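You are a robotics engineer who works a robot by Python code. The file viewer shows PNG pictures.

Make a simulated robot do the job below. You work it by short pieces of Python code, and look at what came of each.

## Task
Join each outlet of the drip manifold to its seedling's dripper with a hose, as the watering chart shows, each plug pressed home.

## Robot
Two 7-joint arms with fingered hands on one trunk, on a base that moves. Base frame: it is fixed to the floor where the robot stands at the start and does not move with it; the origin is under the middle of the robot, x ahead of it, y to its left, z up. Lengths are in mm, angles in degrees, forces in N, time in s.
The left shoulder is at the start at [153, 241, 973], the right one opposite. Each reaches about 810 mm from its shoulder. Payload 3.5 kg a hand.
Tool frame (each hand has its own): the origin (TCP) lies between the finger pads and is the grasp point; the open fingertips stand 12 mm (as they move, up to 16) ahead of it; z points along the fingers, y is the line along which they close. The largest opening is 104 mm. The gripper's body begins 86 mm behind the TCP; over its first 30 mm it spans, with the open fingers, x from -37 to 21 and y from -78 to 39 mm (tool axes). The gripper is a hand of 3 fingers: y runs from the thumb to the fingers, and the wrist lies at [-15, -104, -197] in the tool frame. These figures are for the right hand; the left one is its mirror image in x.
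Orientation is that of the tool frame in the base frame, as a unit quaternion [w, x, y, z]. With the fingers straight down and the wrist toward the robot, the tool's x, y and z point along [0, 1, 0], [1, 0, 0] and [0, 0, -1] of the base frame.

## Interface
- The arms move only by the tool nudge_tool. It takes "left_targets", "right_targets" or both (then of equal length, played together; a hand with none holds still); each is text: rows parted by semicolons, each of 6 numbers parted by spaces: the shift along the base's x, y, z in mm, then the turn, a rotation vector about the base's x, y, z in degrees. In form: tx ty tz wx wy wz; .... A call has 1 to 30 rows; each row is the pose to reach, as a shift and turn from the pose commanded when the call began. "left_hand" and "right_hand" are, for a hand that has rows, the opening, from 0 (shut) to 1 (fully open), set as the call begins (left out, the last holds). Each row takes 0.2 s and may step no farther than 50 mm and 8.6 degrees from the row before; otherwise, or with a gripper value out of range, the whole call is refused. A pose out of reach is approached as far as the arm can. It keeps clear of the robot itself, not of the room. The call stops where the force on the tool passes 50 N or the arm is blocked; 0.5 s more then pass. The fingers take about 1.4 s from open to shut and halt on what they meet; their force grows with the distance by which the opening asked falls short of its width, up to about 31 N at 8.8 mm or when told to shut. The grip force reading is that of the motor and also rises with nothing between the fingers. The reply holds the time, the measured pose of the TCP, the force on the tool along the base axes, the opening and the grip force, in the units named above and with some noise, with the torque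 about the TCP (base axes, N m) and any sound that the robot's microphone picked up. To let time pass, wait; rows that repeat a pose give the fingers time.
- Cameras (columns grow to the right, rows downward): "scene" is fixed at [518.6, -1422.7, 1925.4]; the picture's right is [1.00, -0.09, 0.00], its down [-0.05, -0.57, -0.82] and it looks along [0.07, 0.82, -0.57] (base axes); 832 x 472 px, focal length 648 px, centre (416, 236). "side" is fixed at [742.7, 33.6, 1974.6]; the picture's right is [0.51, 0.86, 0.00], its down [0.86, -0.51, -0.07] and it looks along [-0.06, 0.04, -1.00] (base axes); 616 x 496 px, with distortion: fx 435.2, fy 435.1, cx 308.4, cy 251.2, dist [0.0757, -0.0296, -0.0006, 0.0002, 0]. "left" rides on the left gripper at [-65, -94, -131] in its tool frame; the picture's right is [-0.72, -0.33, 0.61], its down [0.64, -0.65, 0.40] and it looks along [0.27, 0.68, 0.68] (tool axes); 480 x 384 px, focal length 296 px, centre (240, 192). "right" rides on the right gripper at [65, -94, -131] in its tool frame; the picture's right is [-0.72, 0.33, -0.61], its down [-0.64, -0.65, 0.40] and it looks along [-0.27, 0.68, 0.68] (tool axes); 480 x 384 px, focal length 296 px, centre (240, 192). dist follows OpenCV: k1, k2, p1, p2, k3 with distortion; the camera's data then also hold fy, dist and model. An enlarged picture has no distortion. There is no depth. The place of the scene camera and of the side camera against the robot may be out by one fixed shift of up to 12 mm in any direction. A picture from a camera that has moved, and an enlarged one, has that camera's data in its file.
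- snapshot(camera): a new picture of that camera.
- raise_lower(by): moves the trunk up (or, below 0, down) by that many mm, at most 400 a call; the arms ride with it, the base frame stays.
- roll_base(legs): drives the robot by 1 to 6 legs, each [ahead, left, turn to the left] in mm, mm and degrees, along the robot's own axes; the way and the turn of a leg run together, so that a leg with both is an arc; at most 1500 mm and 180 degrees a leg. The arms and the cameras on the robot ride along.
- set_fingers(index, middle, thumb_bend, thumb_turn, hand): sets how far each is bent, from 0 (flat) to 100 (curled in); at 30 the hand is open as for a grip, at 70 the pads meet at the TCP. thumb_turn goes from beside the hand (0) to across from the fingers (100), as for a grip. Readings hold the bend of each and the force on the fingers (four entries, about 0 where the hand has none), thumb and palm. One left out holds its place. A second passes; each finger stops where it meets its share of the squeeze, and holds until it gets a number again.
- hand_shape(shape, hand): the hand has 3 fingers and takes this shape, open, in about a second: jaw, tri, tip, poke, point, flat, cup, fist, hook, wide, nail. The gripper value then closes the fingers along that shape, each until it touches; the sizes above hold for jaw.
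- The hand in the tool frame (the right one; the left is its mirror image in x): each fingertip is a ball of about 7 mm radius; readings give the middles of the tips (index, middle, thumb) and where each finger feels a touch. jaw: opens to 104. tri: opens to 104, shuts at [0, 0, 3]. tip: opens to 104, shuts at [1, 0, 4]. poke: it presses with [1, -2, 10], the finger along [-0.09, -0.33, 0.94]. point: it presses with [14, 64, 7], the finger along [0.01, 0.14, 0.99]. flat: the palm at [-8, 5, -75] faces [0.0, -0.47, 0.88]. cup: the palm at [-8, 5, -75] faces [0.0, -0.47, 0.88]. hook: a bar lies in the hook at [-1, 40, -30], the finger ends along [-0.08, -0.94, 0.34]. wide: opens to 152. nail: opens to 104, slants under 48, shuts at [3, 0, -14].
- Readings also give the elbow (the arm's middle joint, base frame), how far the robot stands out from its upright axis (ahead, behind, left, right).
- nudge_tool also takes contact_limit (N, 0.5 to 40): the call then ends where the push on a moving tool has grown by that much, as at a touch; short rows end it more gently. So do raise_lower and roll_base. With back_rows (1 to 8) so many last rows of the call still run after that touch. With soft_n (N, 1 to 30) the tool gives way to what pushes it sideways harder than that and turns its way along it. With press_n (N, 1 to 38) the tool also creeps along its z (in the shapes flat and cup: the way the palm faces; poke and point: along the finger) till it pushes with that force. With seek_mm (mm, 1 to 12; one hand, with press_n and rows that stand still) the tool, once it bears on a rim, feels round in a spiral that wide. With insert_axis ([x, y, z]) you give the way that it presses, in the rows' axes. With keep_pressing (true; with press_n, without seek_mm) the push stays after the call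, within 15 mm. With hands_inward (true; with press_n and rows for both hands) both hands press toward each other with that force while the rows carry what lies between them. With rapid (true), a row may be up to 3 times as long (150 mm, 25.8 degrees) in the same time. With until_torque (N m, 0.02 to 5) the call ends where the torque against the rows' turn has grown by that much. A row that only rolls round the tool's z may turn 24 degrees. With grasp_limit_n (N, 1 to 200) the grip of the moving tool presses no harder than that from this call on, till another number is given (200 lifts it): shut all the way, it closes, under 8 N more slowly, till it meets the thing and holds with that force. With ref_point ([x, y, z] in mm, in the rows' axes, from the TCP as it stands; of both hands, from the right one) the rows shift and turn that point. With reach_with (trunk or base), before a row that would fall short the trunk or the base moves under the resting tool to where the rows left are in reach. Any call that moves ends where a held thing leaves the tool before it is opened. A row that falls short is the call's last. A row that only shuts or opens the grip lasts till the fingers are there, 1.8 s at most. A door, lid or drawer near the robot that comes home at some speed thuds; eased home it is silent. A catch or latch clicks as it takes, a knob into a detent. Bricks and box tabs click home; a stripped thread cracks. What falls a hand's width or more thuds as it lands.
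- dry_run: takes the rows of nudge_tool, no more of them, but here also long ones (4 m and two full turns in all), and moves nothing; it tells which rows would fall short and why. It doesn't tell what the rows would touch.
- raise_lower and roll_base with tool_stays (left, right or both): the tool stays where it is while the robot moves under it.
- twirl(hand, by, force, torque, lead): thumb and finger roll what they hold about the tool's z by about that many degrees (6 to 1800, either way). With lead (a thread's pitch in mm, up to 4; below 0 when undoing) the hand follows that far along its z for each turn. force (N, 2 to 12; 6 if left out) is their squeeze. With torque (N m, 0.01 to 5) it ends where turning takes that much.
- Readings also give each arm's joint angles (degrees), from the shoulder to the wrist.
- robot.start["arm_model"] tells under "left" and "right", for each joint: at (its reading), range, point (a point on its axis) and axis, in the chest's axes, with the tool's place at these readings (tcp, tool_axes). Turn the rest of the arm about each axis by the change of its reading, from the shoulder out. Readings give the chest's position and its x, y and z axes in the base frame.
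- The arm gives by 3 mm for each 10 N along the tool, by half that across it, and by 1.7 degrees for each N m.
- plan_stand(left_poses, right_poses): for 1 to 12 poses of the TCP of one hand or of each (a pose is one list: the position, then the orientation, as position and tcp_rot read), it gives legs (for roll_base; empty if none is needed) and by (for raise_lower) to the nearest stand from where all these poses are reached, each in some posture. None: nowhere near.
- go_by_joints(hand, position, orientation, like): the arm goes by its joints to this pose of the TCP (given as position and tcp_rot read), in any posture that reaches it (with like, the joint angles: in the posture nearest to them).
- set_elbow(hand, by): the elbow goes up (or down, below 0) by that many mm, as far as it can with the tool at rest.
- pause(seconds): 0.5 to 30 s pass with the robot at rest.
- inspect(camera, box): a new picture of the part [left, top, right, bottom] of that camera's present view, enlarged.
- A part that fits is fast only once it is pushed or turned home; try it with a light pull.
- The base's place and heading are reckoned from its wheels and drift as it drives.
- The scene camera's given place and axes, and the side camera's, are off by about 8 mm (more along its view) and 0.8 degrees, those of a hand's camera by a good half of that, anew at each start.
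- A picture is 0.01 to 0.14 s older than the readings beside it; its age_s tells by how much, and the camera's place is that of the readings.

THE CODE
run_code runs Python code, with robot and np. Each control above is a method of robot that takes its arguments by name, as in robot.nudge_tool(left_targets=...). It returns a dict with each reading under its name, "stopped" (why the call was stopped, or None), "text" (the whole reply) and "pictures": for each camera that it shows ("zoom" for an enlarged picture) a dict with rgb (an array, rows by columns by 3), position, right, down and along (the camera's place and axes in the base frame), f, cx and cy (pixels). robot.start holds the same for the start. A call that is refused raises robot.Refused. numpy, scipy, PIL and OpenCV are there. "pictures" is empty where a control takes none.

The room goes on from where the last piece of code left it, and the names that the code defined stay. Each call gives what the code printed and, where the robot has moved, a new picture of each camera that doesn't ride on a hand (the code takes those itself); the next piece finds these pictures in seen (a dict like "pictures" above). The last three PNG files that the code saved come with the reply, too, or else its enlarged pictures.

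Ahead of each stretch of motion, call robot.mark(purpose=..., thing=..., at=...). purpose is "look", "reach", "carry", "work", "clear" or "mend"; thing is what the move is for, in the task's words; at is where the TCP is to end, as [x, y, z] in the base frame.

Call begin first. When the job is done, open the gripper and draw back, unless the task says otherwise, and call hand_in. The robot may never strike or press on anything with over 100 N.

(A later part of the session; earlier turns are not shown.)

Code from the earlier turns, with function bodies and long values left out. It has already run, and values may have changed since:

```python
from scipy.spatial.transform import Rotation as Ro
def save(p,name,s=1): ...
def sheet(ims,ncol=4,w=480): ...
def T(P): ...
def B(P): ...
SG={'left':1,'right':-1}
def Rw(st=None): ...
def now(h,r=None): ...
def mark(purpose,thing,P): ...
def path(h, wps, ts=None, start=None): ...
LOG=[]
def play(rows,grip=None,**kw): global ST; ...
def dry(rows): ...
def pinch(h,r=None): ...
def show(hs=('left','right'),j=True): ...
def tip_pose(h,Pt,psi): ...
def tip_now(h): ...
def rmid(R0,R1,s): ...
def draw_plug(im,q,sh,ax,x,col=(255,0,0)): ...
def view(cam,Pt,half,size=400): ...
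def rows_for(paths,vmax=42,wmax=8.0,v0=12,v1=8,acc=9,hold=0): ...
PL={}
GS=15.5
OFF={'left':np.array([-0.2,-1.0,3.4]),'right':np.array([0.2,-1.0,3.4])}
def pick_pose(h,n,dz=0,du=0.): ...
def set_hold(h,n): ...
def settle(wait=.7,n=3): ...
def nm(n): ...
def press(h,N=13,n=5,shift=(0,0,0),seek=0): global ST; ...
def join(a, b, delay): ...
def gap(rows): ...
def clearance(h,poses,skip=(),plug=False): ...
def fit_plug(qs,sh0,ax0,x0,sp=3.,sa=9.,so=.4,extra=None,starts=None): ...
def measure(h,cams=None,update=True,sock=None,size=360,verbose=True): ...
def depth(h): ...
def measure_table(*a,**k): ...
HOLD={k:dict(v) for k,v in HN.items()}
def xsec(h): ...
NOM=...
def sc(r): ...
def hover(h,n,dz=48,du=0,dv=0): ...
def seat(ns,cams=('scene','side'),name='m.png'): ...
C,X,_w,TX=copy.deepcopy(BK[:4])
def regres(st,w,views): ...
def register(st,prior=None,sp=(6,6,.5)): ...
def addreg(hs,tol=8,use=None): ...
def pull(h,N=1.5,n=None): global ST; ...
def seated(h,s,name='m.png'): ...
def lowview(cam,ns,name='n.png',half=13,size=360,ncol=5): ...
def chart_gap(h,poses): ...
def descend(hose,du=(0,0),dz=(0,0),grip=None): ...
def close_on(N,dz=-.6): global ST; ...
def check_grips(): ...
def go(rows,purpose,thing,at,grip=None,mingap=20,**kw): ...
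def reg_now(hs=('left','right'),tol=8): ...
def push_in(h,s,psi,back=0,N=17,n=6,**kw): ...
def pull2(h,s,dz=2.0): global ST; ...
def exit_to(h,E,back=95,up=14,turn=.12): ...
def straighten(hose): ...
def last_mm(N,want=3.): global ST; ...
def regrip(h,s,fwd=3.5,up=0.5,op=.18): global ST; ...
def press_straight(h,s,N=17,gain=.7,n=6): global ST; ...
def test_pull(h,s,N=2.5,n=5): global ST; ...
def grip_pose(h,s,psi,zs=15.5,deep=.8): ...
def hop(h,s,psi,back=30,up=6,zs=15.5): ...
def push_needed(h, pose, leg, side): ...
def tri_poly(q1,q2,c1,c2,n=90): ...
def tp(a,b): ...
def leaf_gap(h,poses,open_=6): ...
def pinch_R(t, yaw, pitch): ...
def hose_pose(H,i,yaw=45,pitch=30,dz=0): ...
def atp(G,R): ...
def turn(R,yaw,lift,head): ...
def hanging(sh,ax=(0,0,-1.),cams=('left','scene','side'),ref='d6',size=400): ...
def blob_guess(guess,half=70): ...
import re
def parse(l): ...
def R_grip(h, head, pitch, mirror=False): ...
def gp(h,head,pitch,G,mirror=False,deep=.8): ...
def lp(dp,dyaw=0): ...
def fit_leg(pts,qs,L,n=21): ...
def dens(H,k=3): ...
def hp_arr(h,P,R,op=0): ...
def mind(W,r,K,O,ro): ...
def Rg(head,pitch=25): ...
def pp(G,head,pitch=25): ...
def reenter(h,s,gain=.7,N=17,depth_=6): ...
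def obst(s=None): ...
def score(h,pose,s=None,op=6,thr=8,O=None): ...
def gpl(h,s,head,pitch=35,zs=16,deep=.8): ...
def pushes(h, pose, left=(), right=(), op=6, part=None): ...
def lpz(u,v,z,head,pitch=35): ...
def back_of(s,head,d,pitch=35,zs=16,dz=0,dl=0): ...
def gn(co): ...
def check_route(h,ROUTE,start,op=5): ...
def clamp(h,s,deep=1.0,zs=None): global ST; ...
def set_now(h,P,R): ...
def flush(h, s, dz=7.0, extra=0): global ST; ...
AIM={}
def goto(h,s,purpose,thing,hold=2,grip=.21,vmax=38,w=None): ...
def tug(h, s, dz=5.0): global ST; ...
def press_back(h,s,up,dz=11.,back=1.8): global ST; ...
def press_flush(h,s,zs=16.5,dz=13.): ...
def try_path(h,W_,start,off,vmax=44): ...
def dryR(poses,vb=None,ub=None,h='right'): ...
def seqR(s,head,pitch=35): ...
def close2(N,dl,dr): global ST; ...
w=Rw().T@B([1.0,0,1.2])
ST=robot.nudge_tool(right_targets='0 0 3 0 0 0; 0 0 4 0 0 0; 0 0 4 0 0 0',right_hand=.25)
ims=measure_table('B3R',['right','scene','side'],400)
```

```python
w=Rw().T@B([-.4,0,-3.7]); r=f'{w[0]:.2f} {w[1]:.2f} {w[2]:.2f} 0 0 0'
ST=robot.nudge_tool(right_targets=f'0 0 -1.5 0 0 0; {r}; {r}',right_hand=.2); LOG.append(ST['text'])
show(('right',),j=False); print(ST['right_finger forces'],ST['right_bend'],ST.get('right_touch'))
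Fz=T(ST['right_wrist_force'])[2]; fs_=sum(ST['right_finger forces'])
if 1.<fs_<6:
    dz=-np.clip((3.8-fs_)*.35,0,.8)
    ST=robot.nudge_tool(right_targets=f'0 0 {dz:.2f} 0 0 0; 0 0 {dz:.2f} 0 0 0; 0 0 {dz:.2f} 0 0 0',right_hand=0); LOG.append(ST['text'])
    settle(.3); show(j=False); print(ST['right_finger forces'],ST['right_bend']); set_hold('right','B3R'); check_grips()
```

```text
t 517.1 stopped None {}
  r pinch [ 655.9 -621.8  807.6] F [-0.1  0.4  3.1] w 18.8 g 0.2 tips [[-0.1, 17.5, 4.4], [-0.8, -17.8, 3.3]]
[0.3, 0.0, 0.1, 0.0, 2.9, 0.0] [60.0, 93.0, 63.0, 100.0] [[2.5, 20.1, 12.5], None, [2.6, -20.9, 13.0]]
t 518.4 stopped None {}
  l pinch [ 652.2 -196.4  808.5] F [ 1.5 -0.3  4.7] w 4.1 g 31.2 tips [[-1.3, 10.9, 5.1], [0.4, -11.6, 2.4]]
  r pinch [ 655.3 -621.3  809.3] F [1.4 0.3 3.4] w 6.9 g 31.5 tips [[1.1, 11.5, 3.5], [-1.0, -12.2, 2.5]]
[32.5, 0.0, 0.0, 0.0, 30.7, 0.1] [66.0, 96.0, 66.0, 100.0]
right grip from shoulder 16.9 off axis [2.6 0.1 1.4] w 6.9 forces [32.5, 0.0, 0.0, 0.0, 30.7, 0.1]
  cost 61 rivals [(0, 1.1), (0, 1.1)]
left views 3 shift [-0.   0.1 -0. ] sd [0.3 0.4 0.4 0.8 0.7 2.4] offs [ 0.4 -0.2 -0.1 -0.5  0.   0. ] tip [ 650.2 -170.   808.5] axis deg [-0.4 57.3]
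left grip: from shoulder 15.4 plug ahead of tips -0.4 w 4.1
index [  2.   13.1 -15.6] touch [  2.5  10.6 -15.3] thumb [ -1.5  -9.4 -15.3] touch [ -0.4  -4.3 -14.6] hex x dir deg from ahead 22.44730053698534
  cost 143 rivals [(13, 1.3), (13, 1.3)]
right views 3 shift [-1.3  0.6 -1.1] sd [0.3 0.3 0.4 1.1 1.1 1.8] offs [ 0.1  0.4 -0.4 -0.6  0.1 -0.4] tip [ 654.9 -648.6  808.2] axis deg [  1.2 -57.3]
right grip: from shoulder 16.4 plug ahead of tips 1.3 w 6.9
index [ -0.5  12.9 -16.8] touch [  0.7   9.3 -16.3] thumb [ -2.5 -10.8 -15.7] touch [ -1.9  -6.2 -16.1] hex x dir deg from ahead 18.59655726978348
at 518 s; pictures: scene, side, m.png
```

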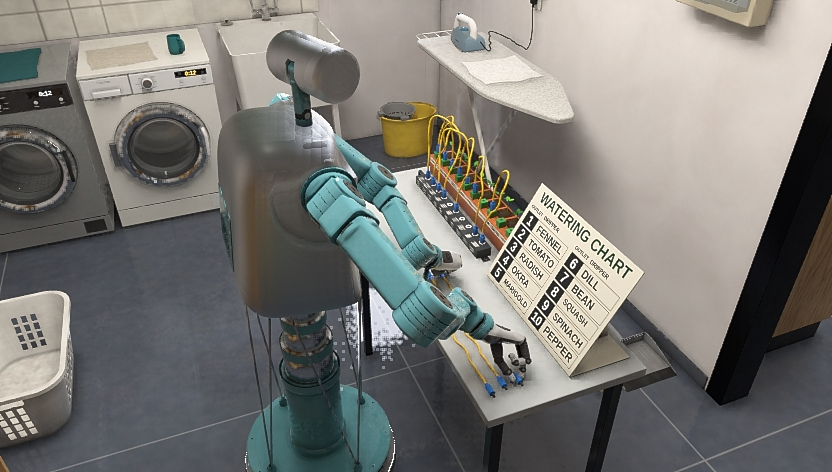

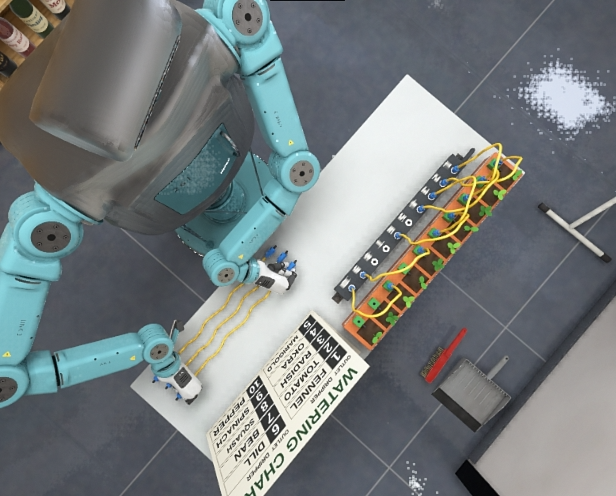

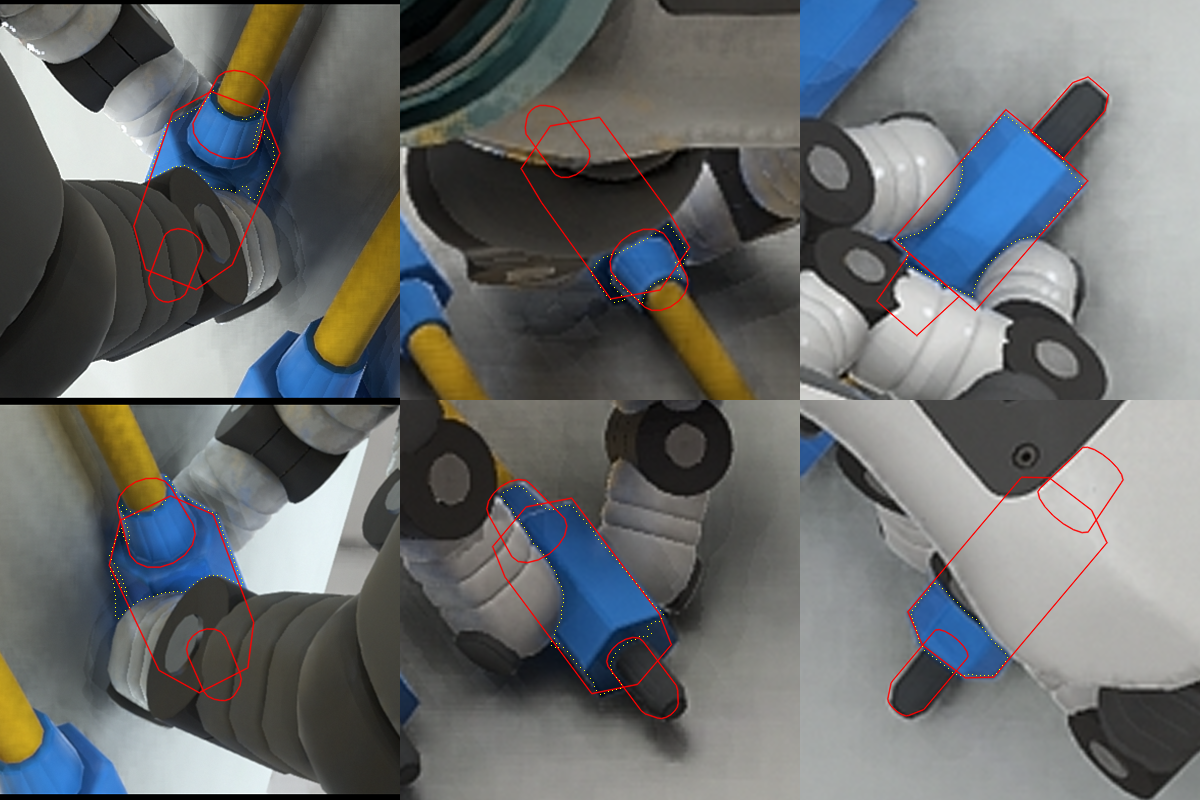

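```python
def carry2(EL_,ER_,lift=(85,105),midR=None,midL=None):
    paths={}
    for h_,E,lf,mid in (('left',EL_,lift[0],midL),('right',ER_,lift[1],midR)):
        P,R=now(h_); inw=np.array([0,-SG[h_],0.])
        w1=(P+[-1,0,30]+inw*4,R)
        Pm=P+(E[0]-P)*np.array([.2,.42,0])+[0,0,lf]+inw*8; w2=(Pm,rmid(R,E[1],.5))
        P3=P+(E[0]-P)*np.array([.62,.86,0]); P3[2]=E[0][2]+6; w3=(P3 if mid is None else np.array(mid,float),rmid(R,E[1],.96))
        paths[h_]=path(h_,[w1,w2,w3,E],ts=[.09,.45,.84,1])
    rows=rows_for(paths,vmax=42,v0=8,v1=6)
    print(len(rows['left']),'sep',[round(np.linalg.norm(a[0]-b[0])) for a,b in zip(rows['left'],rows['right'])][::2]); return rows
ER_=tip_pose('right',(778,-55,903),38); EL_=tip_pose('left',(735,195,885),25)
rows=carry2(EL_,ER_)
print(gap(rows),chart_gap('right',rows['right']),clearance('right',rows['right'],plug=True),clearance('left',rows['left'],plug=True))
A7=[tip_pose('right',(825,-33,903),40),tip_pose('right',TX['d7']+[0,0,8],42),tip_pose('right',TX['d7']+[0,0,-20],42)]
full={'left':rows['left'][::2]+[EL_]*4,'right':rows['right'][::2]+[ER_]+A7}
print(dry(full)[:300]); print(dry(rows)[:200])
for p_ in [ER_]+A7[:2]: print(pushes('right',p_,left=('o6','d6'),right=('o9','d8'),op=0),clearance('right',[p_],plug=True))
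```

```text
20 sep [418, 404, 381, 361, 340, 322, 308, 291, 273, 263]
[110, 106, 102, 95, 91, 89, 89, 91, 93, 97, 103, 110, 118, 126, 130, 130, 125, 122, 118, 116] (96, 'index', 0) {} {}
every row is in reach
left fingertips at the last pose, as now bent (base frame): [[643.0, 414.0, 910.0], [585.0, 405.0, 938.0], [637.0, 391.0, 910.0]]
right fingertips at the last pose, as now bent (base frame): [[842.0, 239.0, 899.0], [803.0, 202.0, 922.0], [821.0, 249.0, 898.0]]
every row is in reach
left fingertips at the last pose, as now bent (base frame): [[643.0, 414.0, 910.0], [585.0, 405.0, 938.0], [637.0, 391.0, 910.0]]
right fingertips at the last pose, as now bent (
{} {}
{'o9': (1, 'middle', 942)} {'hose o9': (-1, 'middle', 0)}
{'o9': (8, 'back', 975), 'd8': (-7, 'middle', 934)} {'plug d8': (8, 'middle', 0), 'hose o10': (6, 'middle', 0), 'hose o9': (-7, 'back', 0)}
at 518 s; pictures: scene, side
```

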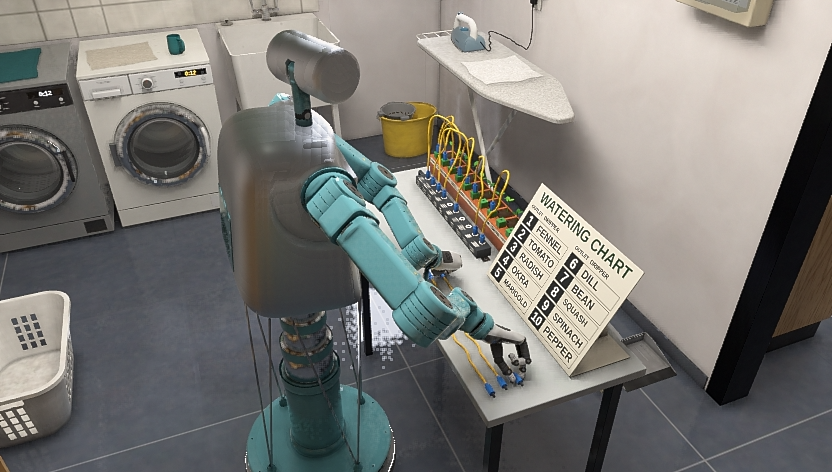

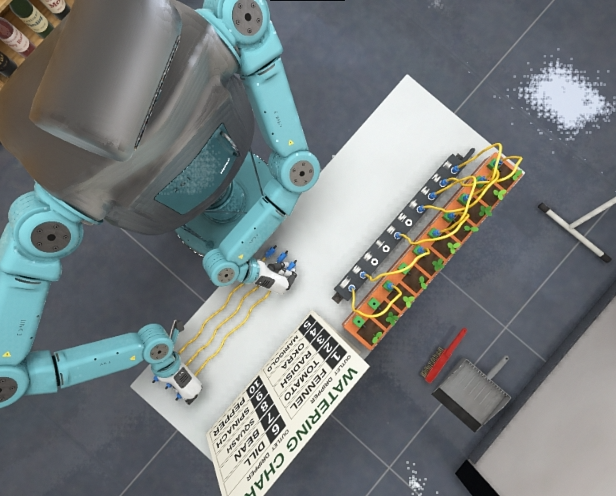

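```python
go(rows,'carry','hose 5 to the MARIGOLD dripper and outlet 5',ER_[0])
print(ST['left_finger forces'],ST['right_finger forces'])
reg_now(['right'])
check_grips()
```

```text
t 522.9 stopped None {}
  l pinch [735.6 196.8 911.5] F [-0.8  0.5 -0.6] w 4.1 g 13.7 tips [[-1.2, 12.6, 5.4], [-2.2, -12.7, 2.1]] q [38, 75, -75, 124, -18, -67, 172]
  r pinch [775.9 -54.9 928.5] F [-0.4  0.  -0.6] w 6.3 g 14.0 tips [[2.8, 10.3, 3.8], [-0.6, -12.0, 3.5]] q [50, -6, -81, 85, -21, -93, 152]
[14.3, 0.0, 0.1, 0.0, 14.2, 0.0] [18.5, 0.0, 0.1, 0.1, 18.2, 0.0]
right [('d9', [-0.6, 1.2]), ('d7', [-0.6, 1.2]), ('o7', [-0.8, 1.2]), ('o8', [-0.8, 1.3])]
W [1.6 4.8 0.1] +- [0.3 0.3 0.1] [('r', 'd9', [-0.1, 0.4]), ('r', 'd7', [0.3, 0.1]), ('r', 'o7', [0.0, -0.2]), ('r', 'o8', [-0.1, 0.0])]
  cost 34 rivals [(1, 11.0), (1, 11.0)]
left views 3 shift [-3.4 -3.8  4.3] sd [0.3 0.5 0.8 1.7 1.4 2. ] offs [-0.1  0.1 -0.2 -0.   0.2  0.3] tip [725.2 190.7 889.1] axis deg [-13.3   0.8]
left grip: from shoulder 13.2 plug ahead of tips -3.2 w 4.1
index [  5.2  19.5 -13.7] touch [  4.7  15.  -13.4] thumb [  1.4  -5.8 -13. ] touch [  2.9   0.1 -12.3] hex x dir deg from ahead 13.495020345837148
  cost 34 rivals [(2, 5.1), (3, 1.8)]
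right views 2 shift [0.5 1.4 2. ] sd [0.4 0.3 0.6 0.4 0.6 1.5] offs [0.1 0.1 0.1 0.1] tip [777.2 -53.3 902.7] axis deg [0.4 1.6]
right grip: from shoulder 14.9 plug ahead of tips 1.2 w 6.3
index [ -0.3  12.4 -16.3] touch [  1.1   9.1 -15.4] thumb [ -2.8  -9.8 -13.3] touch [ -1.8  -5.9 -13.8] hex x dir deg from ahead 29.088389638016025
at 524 s; pictures: scene, side, m.png
```

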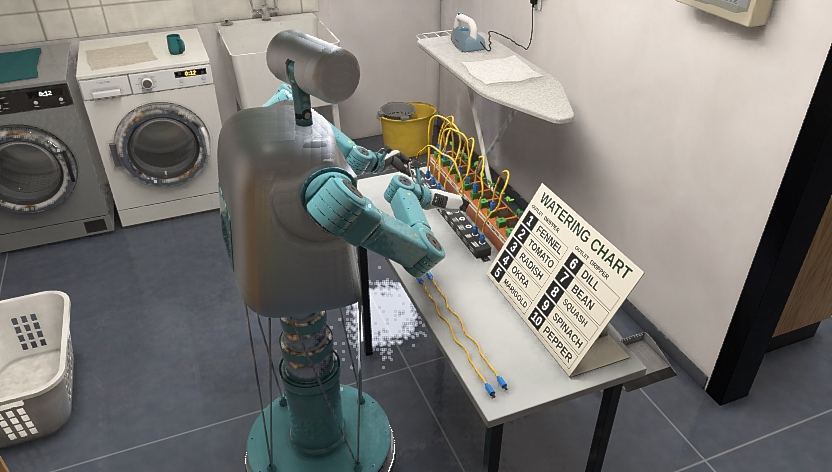

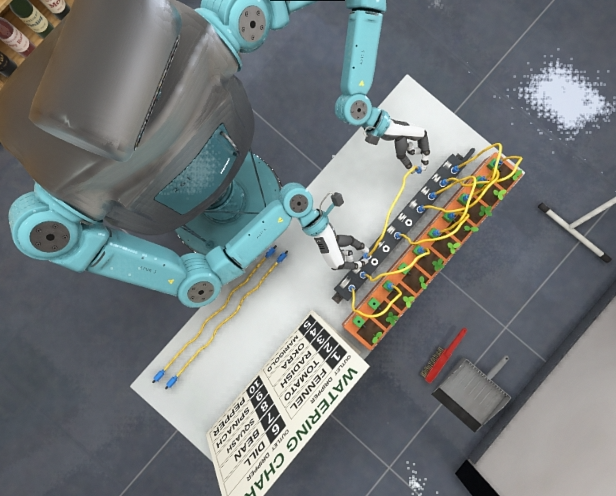

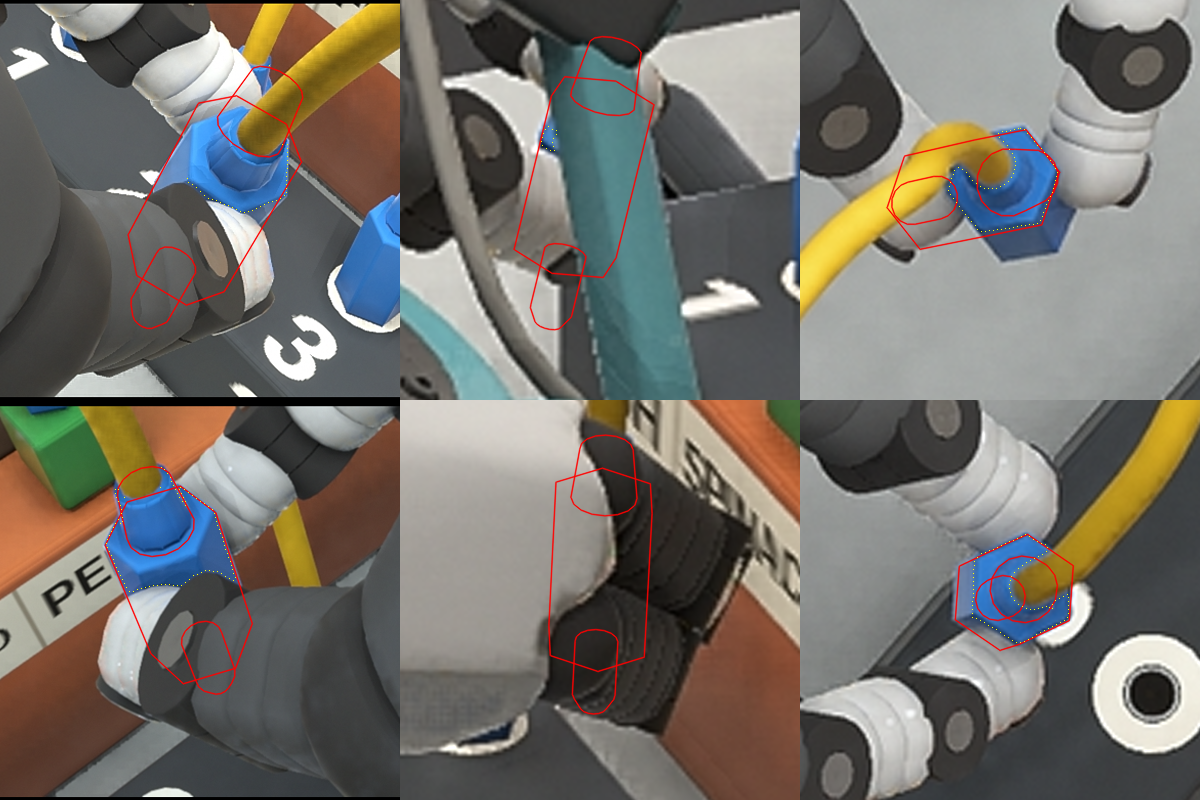

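```python
def refit(h,cams=None,sock=None,tilts=None):
    cams=cams or [h,'side']; P,R=now(h); G=pinch(h); best=[]
    qs=[q for q in (view(c,G,30,400) for c in cams) if q is not None]
    a0=R@NOM[h]['ax']; f0=R[:,2]-a0*(a0@R[:,2]); f0/=np.linalg.norm(f0); y0=R[:,1]
    import io,contextlib
    for tf,ty in tilts or ((0,0),(15,0),(28,0),(-15,0),(20,12),(20,-12),(0,14),(0,-14)):
        ax=a0+f0*np.tan(np.radians(tf))+y0*np.tan(np.radians(ty)); ax/=np.linalg.norm(ax); sh=G+f0*1.2+15.5*ax
        buf=io.StringIO()
        with contextlib.redirect_stdout(buf): (s,a,x),p,sd,k=fit_plug(qs,B(sh),B(ax),B(y0),sp=2.5,sa=10)
        m=re.search(r'cost (\d+)',buf.getvalue()); s,a,x=T(s),T(a),T(x)
        print((tf,ty),buf.getvalue().strip()[:40],'axis',np.degrees(np.arcsin(a[:2])),'sh-G',s-G,'offs',p[6:]); best.append((int(m.group(1)) if m else 999,s,a,x))
    return qs,best
def take(h,qs,b,sock=None):
    _,s,a,x=b; P,R=now(h); HOLD[h]=dict(sh=R.T@(s-P),ax=R.T@a,x=R.T@x); ims=[]
    for q in qs:
        im=q['rgb'].copy(); draw_plug(im,q,B(s),B(a),B(x)); ims.append(im)
    depth(h); xsec(h); save(sheet(ims,len(ims),500),'m.png')
qs_,bs=refit('left')
take('left',qs_,min(bs,key=lambda b:b[0]))
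```

```text
(0, 0) cost 45 rivals [(8, 9.1), (8, 9.1)] axis [-10.5  21.6] sh-G [-3.3 -0.4 -4.3] offs [-0.6 -0.1  0.   0.6]
(15, 0) cost 53 rivals [(53, 8.6), (53, 8.7)] axis [12.3 17.3] sh-G [ 1.1 -0.5 -6.2] offs [ 0.1 -0.3 -0.3  0.1]
(28, 0) cost 55 rivals [(65, 6.8), (65, 6.8)] axis [12.3 17.3] sh-G [ 1.1 -0.5 -6.2] offs [ 0.1 -0.3 -0.3  0.1]
(-15, 0) cost 43 rivals [(1, 1.0), (1, 1.0)] axis [-10.8  21.6] sh-G [-3.5 -0.2 -4.8] offs [-0.5 -0.1 -0.   0.5]
(20, 12) cost 52 rivals [(65, 11.0), (73, 15.8)] axis [12.3 17.3] sh-G [ 1.1 -0.5 -6.2] offs [ 0.1 -0.3 -0.3  0.1]
(20, -12) cost 56 rivals [(50, 8.8), (50, 8.8)] axis [12.3 17.3] sh-G [ 1.1 -0.5 -6.2] offs [ 0.1 -0.3 -0.3  0.1]
(0, 14) cost 44 rivals [(0, 0.9), (0, 0.9)] axis [-10.7  21.6] sh-G [-3.4 -0.2 -4.7] offs [-0.5 -0.1  0.   0.5]
(0, -14) cost 48 rivals [(57, 9.5), (57, 9.5)] axis [-10.2  21.9] sh-G [-3.3 -0.4 -4.2] offs [-0.6 -0.1 -0.   0.6]
left grip: from shoulder 4.7 plug ahead of tips -1.1 w 4.1
index [ 1.8 15.2 -1.1] touch [ 1.8 10.9 -2.3] thumb [ 0.6 -9.1 -8.8] touch [ 1.6 -3.6 -6.3] hex x dir deg from ahead 18.667976605017287
at 524 s; pictures: m.png
```

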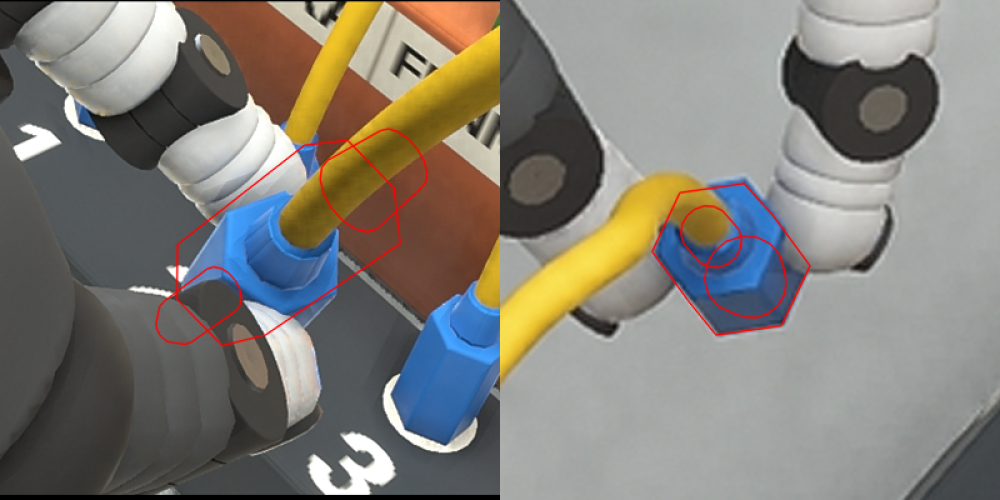

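```python
P,R=now('left'); G=pinch('left'); a=np.array([.23,.24,-.94]); a/=np.linalg.norm(a)
HOLD['left']=dict(sh=R.T@(G+15*a-P),ax=R.T@a,x=HOLD['left']['x'])
wp=[tip_pose('right',(824,-27,902),39),tip_pose('right',TX['d7']+[0,0,7],41)]
rows=rows_for({'right':path('right',wp)},vmax=24,v0=8,v1=3,acc=5)
print([pushes('right',p_,left=('o6','d6'),right=('o9','d8'),op=0) for p_ in rows['right']])
go(rows,'carry','plug of hose 5 to the MARIGOLD dripper',wp[-1][0])
print(ST['left_finger forces'],ST['right_finger forces'])
reg_now(['right'])
ims=measure('right',cams=['right','side','left','scene'],sock='d7',size=400); depth('right'); xsec('right'); save(sheet(ims,4,400),'m.png')
```

```text
[{}, {}, {}, {'o9': (-4, 'middle', 946)}, {'o9': (0, 'middle', 956)}, {'o9': (7, 'back', 975)}, {'o9': (8, 'back', 975)}, {'o9': (7, 'back', 975), 'd8': (-7, 'middle', 934)}]
t 525.8 stopped None {}
  l pinch [735.7 194.9 910.8] F [ 0.3 -0.3  0.4] w 5.6 g 14.1 tips [[-1.9, 11.0, 4.6], [-0.6, -12.7, 2.4]] q [38, 75, -75, 124, -18, -66, 173]
  r pinch [870.7 -15.3 925.1] F [ 0.2  1.  -0.1] w 6.4 g 14.1 tips [[0.2, 11.6, 5.0], [0.2, -11.1, 3.1]] q [62, -18, -82, 51, -10, -72, 154]
[15.4, 0.0, 0.0, 0.0, 15.3, 0.0] [14.1, 0.1, 0.1, 0.0, 13.8, 0.0]
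right []
  cost 25 rivals []
right views 2 shift [-0.4 -0.6  0. ] sd [0.4 0.3 0.7 0.9 0.5 1.9] offs [ 0.1 -0.   0.2 -0. ] tip [-0.7 -2.8  7.7] axis deg [-1.4 -1.5]
right grip: from shoulder 13.8 plug ahead of tips 0.9 w 6.4
index [ -0.2  13.5 -13.4] touch [  0.3   8.8 -14.1] thumb [ -1.9  -9.2 -14.2] touch [ -0.7  -5.3 -12.9] hex x dir deg from ahead 25.238969523429574
at 526 s; pictures: scene, side, m.png
```

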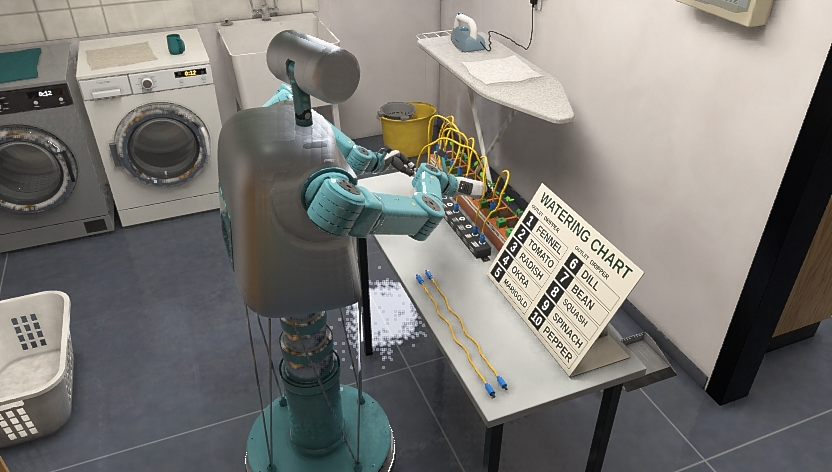

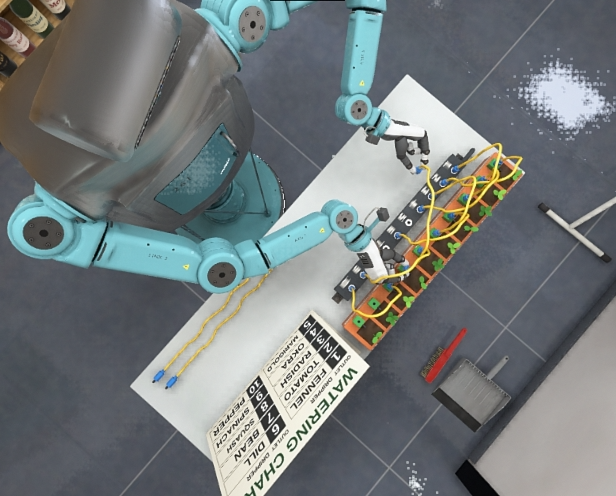

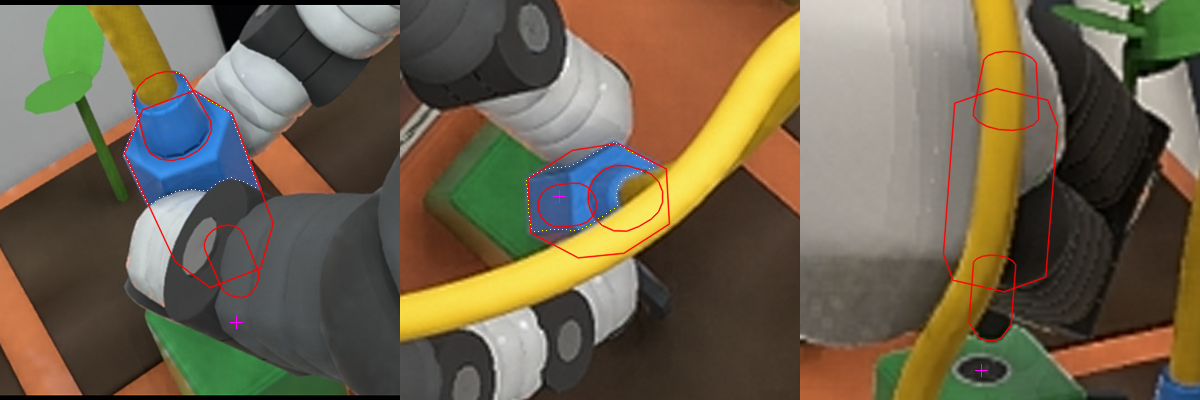

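```python
def reenter(h,s,gain=.7,N=17,depth_=6,pull=True):
    P,R=now(h); a=R@HOLD[h]['ax']; k=np.cross(a,[0,0,-1.]); rv=k/np.linalg.norm(k)*np.arctan2(np.linalg.norm(k),-a[2])*gain
    R1=Ro.from_rotvec(rv).as_matrix()@R; tl=HOLD[h]['sh']+11*HOLD[h]['ax']; t0=tip_now(h); z0=(t0-TX[s])[2]; rows=[]
    if np.degrees(np.linalg.norm(rv))>6:
        Rm=rmid(R,R1,.5); rows.append(((TX[s]+[0,0,max(3.5,z0-2)]+t0)/2-Rm@tl,Rm))
    for z in ([max(4.5,z0-3)] if z0>5.5 else [])+[min(z0,3),.5,-2.5,-depth_]: rows.append((TX[s]+[0,0,z]-R1@tl,R1))
    mark('work',f'press plug into {nm(s)}',TX[s]+[0,0,12])
    play({h:rows},contact_limit=6); show((h,),False); d=tip_now(h)-TX[s]; print('tip',d,ST.get('heard'))
    if ST['stopped'] and d[2]>-3: print('NOT ENTERED'); return False
    F=T(ST[h+'_wrist_force']); F[2]=0; hd=R1[:,2]*[1,1,0]; hd/=np.linalg.norm(hd)
    press(h,N,n=6,shift=np.clip(F*.2,-.8,.8)-hd*.8); print('tip',tip_now(h)-TX[s],'F',T(ST[h+'_wrist_force']),ST[h+'_grip_width'],ST[h+'_gripper_force'])
    if 'snap' not in str(ST.get('heard')): print('NO SNAP'); return False
    return test_pull(h,s) if pull else True
print(reenter('right','d7'))
print(ST['right_grip_width'],ST['right_gripper_force'],ST['right_finger forces'])
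```

```text
t 527.6 stopped None {}
  r pinch [871.5 -12.  912.9] F [ 0.6 -0.8  3.4] w 6.3 g 26.5 tips [[-0.2, 10.4, 4.4], [0.2, -11.1, 3.1]]
tip [ 1.2  0.7 -4.4] None
press: None 529.1 heard snap
tip [  0.5  -1.  -14.1] F [-0.9 -3.5 15.2] 4.7 30.7
pull: moved [0.3 1.5 5. ] F [-0.6  1.7 -6.4] mean [-0.02, -0.09, -1.36] None None
True
4.0 31.4 [25.4, 0.0, 0.0, 0.0, 27.6, 0.1]
at 530 s; pictures: scene, side
```

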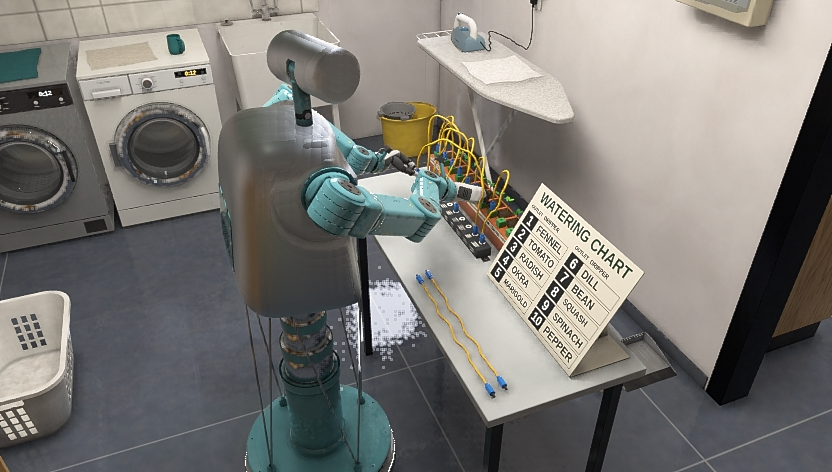

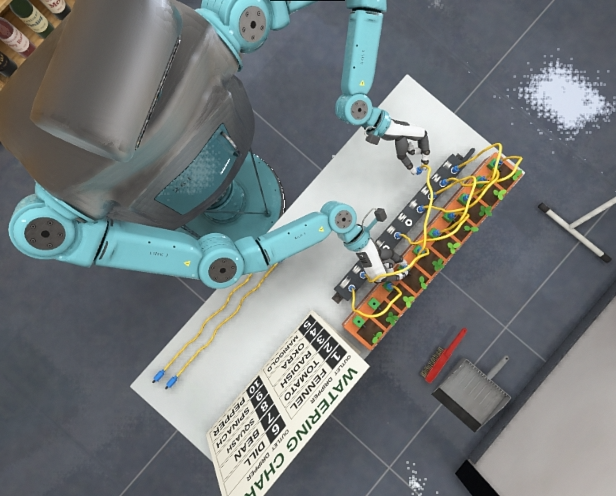

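```python
def press_again(h,s,N=15,n=4):
    P0,R0=now(h); hd=R0[:,2]*[1,1,0]; hd/=np.linalg.norm(hd)
    mark('work',f'press the plug in {nm(s)} flush',P0-[0,0,4])
    press(h,N,n=n,shift=-hd*.8); F=T(ST[h+'_wrist_force']); P,R=now(h)
    print('moved',P-P0,'F',F,'w',ST[h+'_grip_width'],ST[h+'_gripper_force'],ST[h+'_finger forces'])
    AIM[h]=(P-F*[.3,.3,.58],R0,F[2]*.58+2.5); return not ST.get('heard')
print(press_again('right','d7'))
ER=hover('right','B2R',40); print(ER[0])
Pa,Ra,dz=AIM['right']; Rq=R_grip('right',38,35)
def rpz(u,v,z,head,pitch=35): R=R_grip('right',head,pitch); return np.array([u,v,z],float)-R@OFF['right'],R
WR=[rpz(854,-23,911,41),rpz(820,-30,918,39),rpz(765,-62,925,38),(np.array([700,-200,925.]),rmid(Rq,ER[1],.12)),(np.array([635,-520,890.]),rmid(Rq,ER[1],.8)),ER]
r=rows_for({'right':path('right',WR,start=(Pa+[0,0,dz],Ra))},vmax=44,v0=7,v1=8,acc=7)['right']; off=now('right')[0]-Pa
print(len(r),dry({'right':[(P+off,R) for P,R in r+[pick_pose('right','B2R',-4)]]}).split('\n')[0],clearance('right',r,skip=('d7',)),chart_gap('right',r))
qs=[view('scene',np.array([820,70,980.]),170,800),view('side',np.array([820,70,980.]),170,800)]; save(sheet([q['rgb'] for q in qs],2,800),'a.png')
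```

```text
press: None 531.6 heard None
moved [-1.3 -1.9 -3.6] F [-2.2 -1.7 12.7] w 4.5 30.8 [29.9, 0.0, 0.1, 0.0, 32.9, 0.1]
True
[ 616.5 -617.3  851.1]
22 every row is in reach {'plug d8': (5, 'middle', 0), 'hose o10': (10, 'middle', 0), 'hose o9': (-14, 'back', 0)} (111, 'index', 8)
at 532 s; pictures: scene, side, a.png
```

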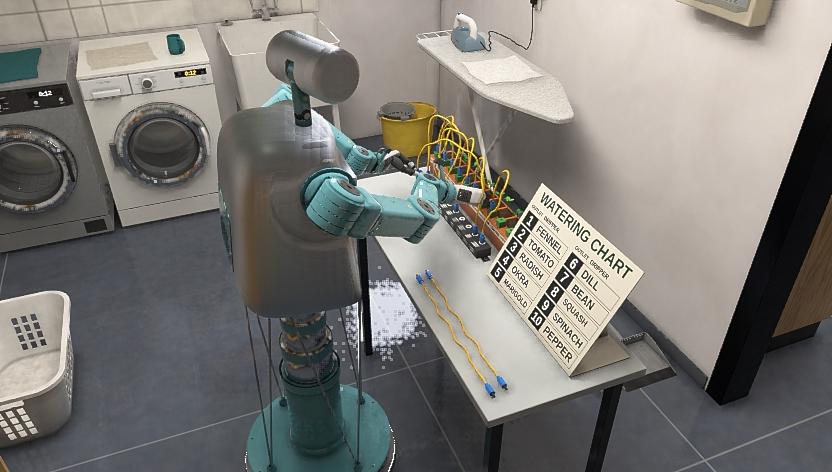

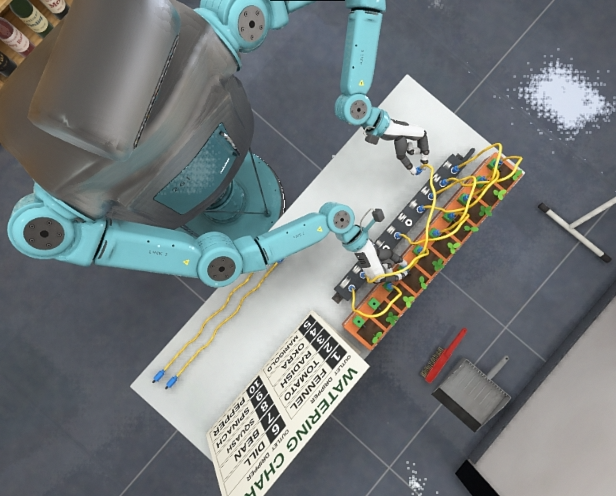

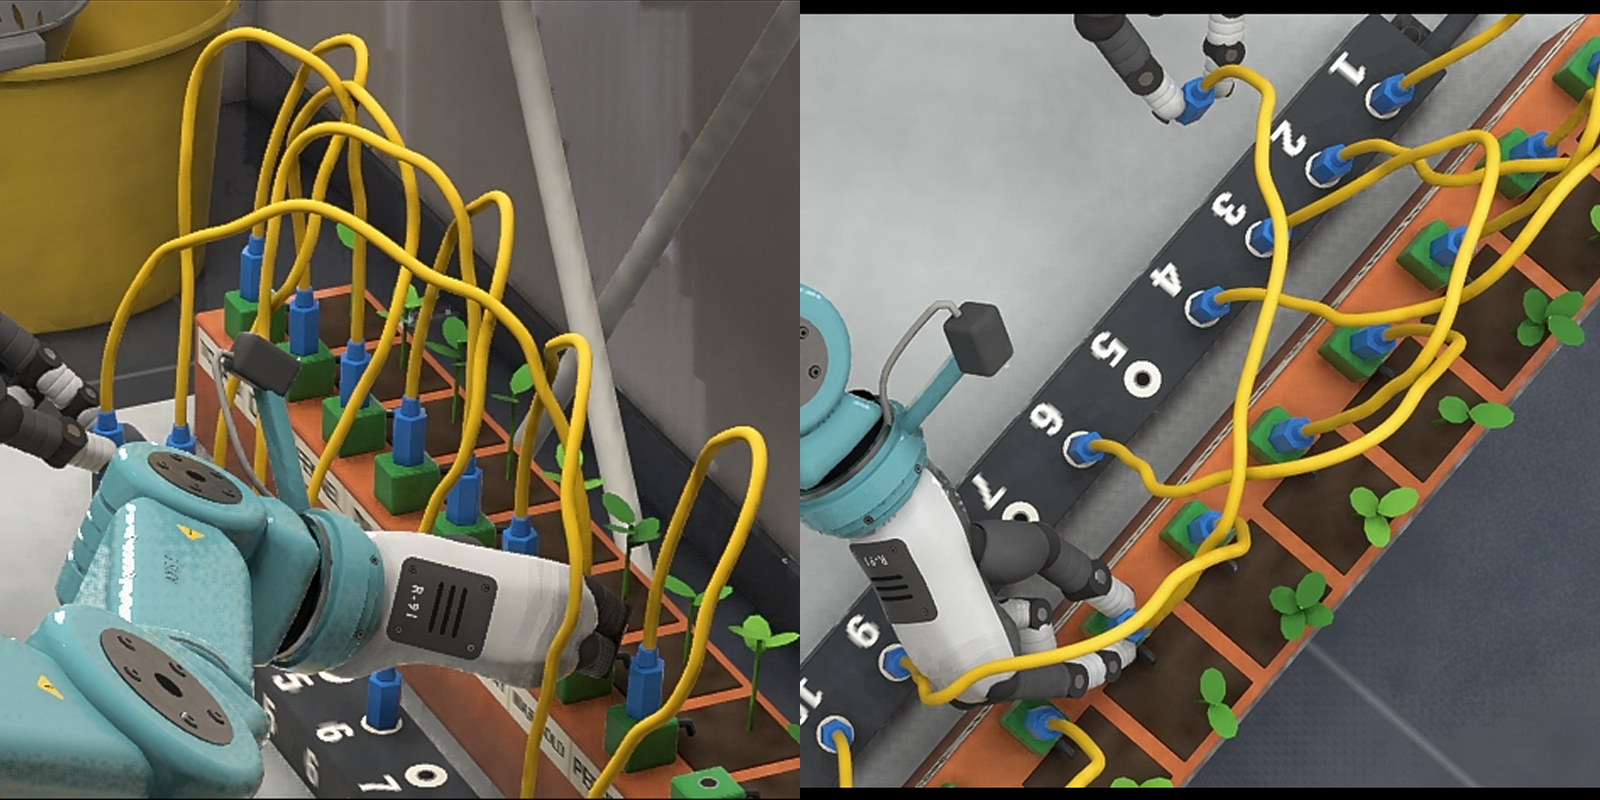

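```python
Pa,Ra,dz=AIM.pop('right'); Pr0=Pa+[0,0,dz]
rr=[(Pr0,Ra)]*2+rows_for({'right':path('right',WR,start=(Pr0,Ra))},vmax=44,v0=7,v1=8,acc=7)['right']
wl=[lpz(748,140,895,-21),lpz(783,108,876,-18),lpz(TX['o5'][0],TX['o5'][1],TX['o5'][2]+38,-17)]
rl=rows_for({'left':path('left',wl)},vmax=18,v0=6,v1=3,acc=4)['left']
rows=join({'right':rr},{'left':rl},9)
print(len(rl),len(rows['left']),gap(rows),clearance('left',rl,plug=True))
set_now('right',Pa,Ra)
go(rows,'carry','plug of hose 5 to outlet 5',wl[-1][0],grip={'right':.21})
print(ST['left_finger forces'],ST.get('heard'))
reg_now(['left'])
HOLD['left']=dict(NOM['left'])
qs_,bs=refit('left',cams=['left','scene','side'],tilts=((0,0),(15,0),(-15,0),(0,14),(0,-14)))
take('left',qs_,min(bs,key=lambda b:b[0])); print(tip_now('left')-TX['o5'])
seat(['d7'],name='n.png')
```

```text
11 24 [106, 106, 109, 110, 104, 102, 117, 149, 186, 215, 241, 260, 270, 277, 286, 297, 313, 335, 362, 391, 418, 439, 455, 465] {'hose o4': (12, 'index', 10)}
t 537.2 stopped None {}
  l pinch [813.8  99.3 871.4] F [ 0.5 -0.6 -0.1] w 5.1 g 14.2 tips [[-4.9, 10.7, 5.0], [-4.6, -13.0, 2.7]] q [32, 41, -59, 104, -22, -78, 157]
  r pinch [ 616.5 -619.8  847.3] F [ 0.4 -0.4  0.4] w 22.7 g 0.0 tips [[0.3, 18.4, 4.1], [-0.1, -18.5, 3.6]] q [47, 82, -90, 129, -3, -74, 69]
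[14.0, 0.1, 0.0, 0.1, 13.7, 0.0] None
left []
(0, 0) cost 65 rivals [] axis [ 5.6 -3.8] sh-G [  1.5  -2.7 -16.4] offs [-0.7 -0.4  0.2 -0.  -0.1  0.6]
(15, 0) cost 65 rivals [] axis [ 5.7 -3.8] sh-G [  1.6  -2.7 -16.4] offs [-0.7 -0.4  0.2 -0.  -0.1  0.6]
(-15, 0) cost 67 rivals [] axis [ 5.6 -3.8] sh-G [  1.5  -2.7 -16.4] offs [-0.7 -0.4  0.2 -0.  -0.1  0.6]
(0, 14) cost 66 rivals [] axis [ 5.7 -3.7] sh-G [  1.6  -2.7 -16.4] offs [-0.7 -0.4  0.2 -0.  -0.1  0.6]
(0, -14) cost 65 rivals [] axis [ 5.6 -3.9] sh-G [  1.5  -2.7 -16.4] offs [-0.7 -0.4  0.2 -0.  -0.1  0.6]
left grip: from shoulder 16.7 plug ahead of tips 0.4 w 5.1
index [  1.3  13.4 -16.7] touch [  1.3   9.6 -16.4] thumb [ -1.8 -10.2 -16.6] touch [ -1.3  -4.4 -16. ] hex x dir deg from ahead 23.988619422779095
[ 7.3 -3.5 13.9]
  cost 58 rivals []
d7 views 2 shoulder [-0.   0.   0.2] tip [ -0.1  -0.2 -10.8] axis deg [-0.5 -1.1] hex dir 24.89291204374427 sd [0.3 0.5 0.6 0.6 0.4 1.6]
at 537 s; pictures: scene, side, m.png, n.png
```

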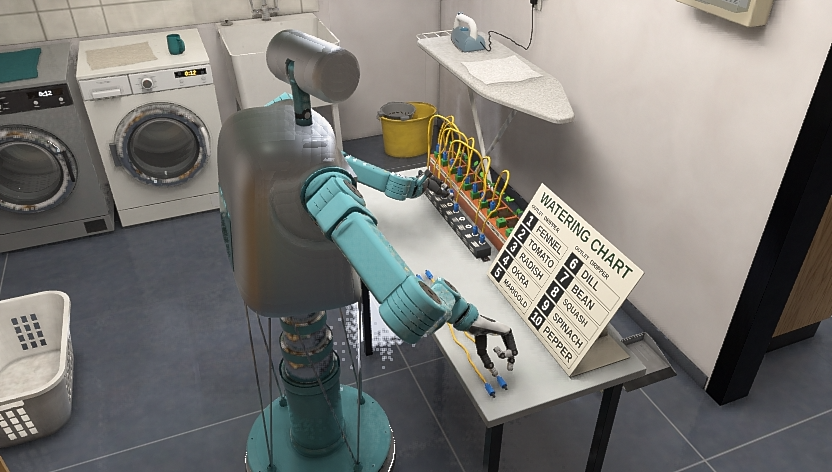

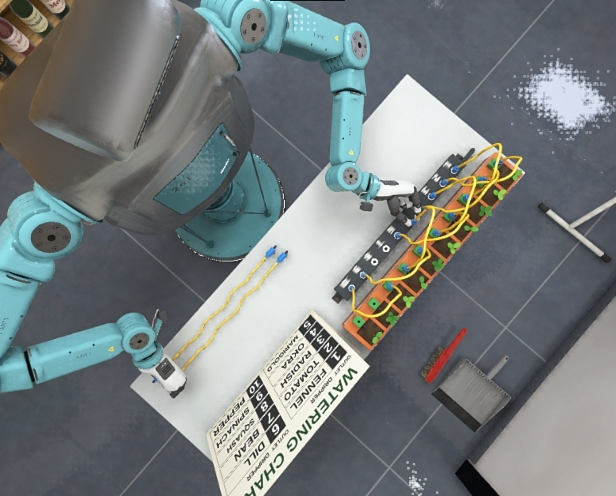

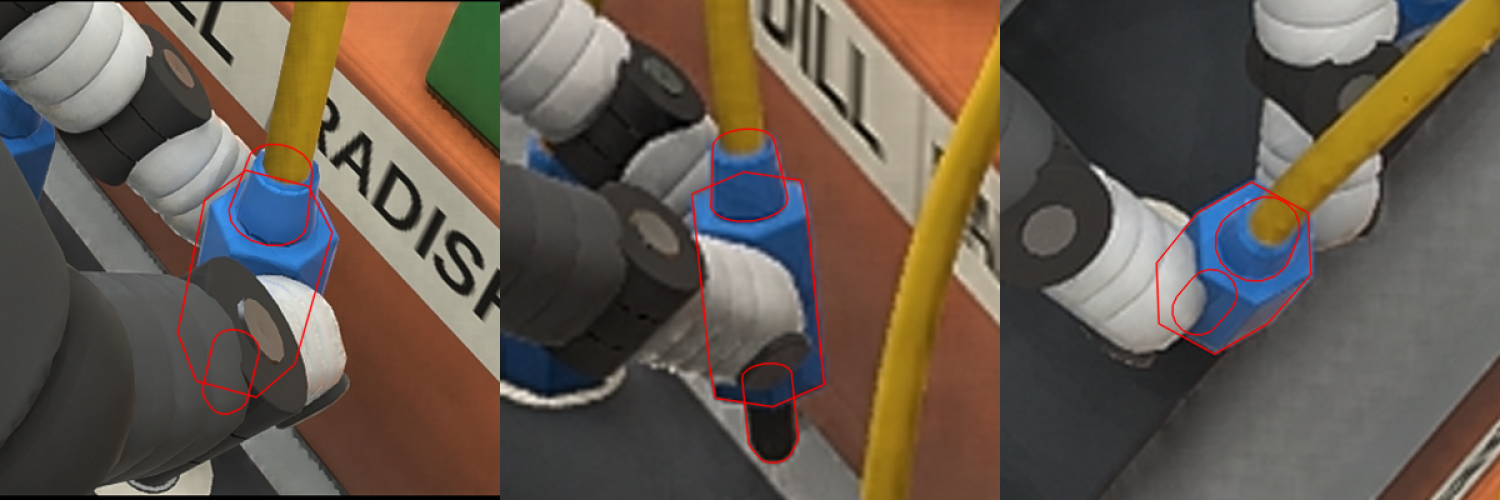

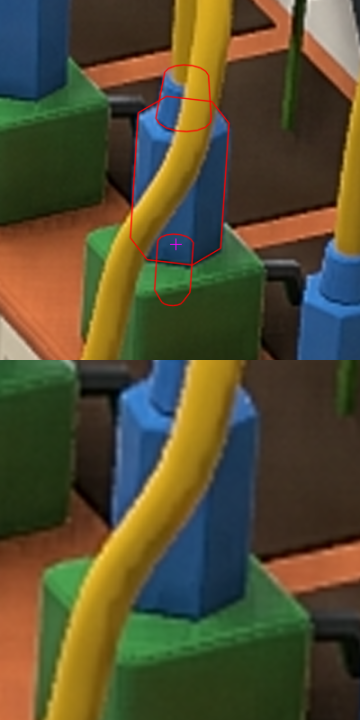

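```python
ok=reenter('left','o5'); print(ok,ST['left_grip_width'],ST['left_gripper_force'],ST['left_finger forces'])
if ok: print(press_again('left','o5'))
```

```text
t 538.8 stopped None {}
  l pinch [807.7 101.7 851.3] F [1.2 2.2 4.4] w 5.4 g 28.2 tips [[0.2, 9.6, 4.9], [-3.9, -12.4, 3.7]]
tip [ 0.8  0.2 -3.9] None
press: None 540.4 heard None
tip [ 0.6  1.2 -6.7] F [-2.6  2.4 16.7] 4.1 31.4
NO SNAP
False 4.1 31.4 [28.5, 0.0, 0.0, 0.1, 28.2, 0.0]
at 540 s; pictures: scene, side
```

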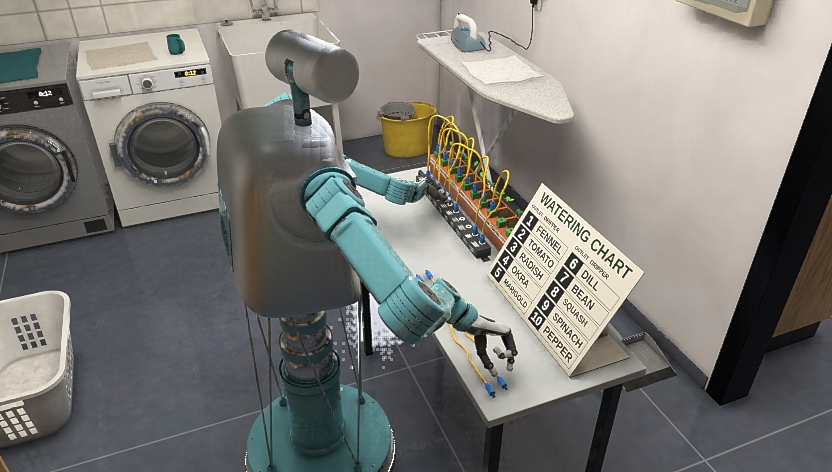

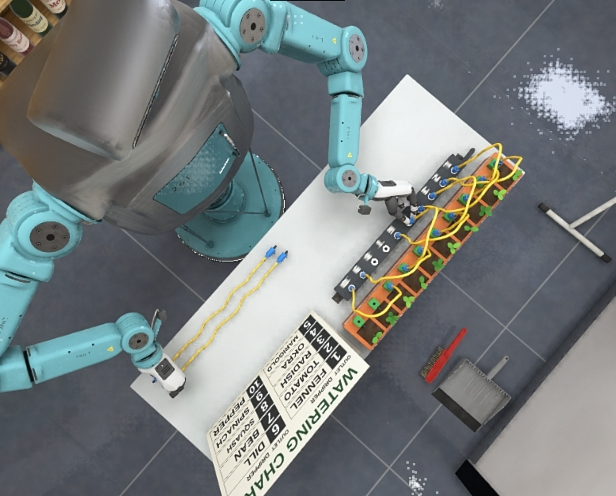

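```python
settle(.2); show(('left',),False)
ims=measure('left',sock='o5',size=400); depth('left'); xsec('left')
ims.append(view('scene',TX['o5']+[0,0,4],14,400)['rgb']); save(sheet(ims,4,400),'m.png')
```

```text
t 540.4 stopped None {}
  l pinch [807.7 105.  851.5] F [-2.6  2.4 16.7] w 4.1 g 31.4 tips [[-2.2, 8.9, 3.9], [-6.0, -9.7, 1.2]]
  cost 70 rivals [(15, 2.5), (15, 2.5)]
left views 3 shift [0.8 0.  2. ] sd [0.3 0.4 0.5 0.3 0.9 1.1] offs [-0.8  0.3  0.4 -0.5 -0.1  0.5] tip [-0.4 -1.3 -4.2] axis deg [-2.1 -9.8]
left grip: from shoulder 15.5 plug ahead of tips 1.3 w 4.1
index [ -0.6  11.7 -15.2] touch [  0.5   9.4 -14.7] thumb [ -3.9  -7.1 -15.4] touch [ -0.   -4.3 -15.9] hex x dir deg from ahead 30.361961237102932
at 540 s; pictures: m.png
```

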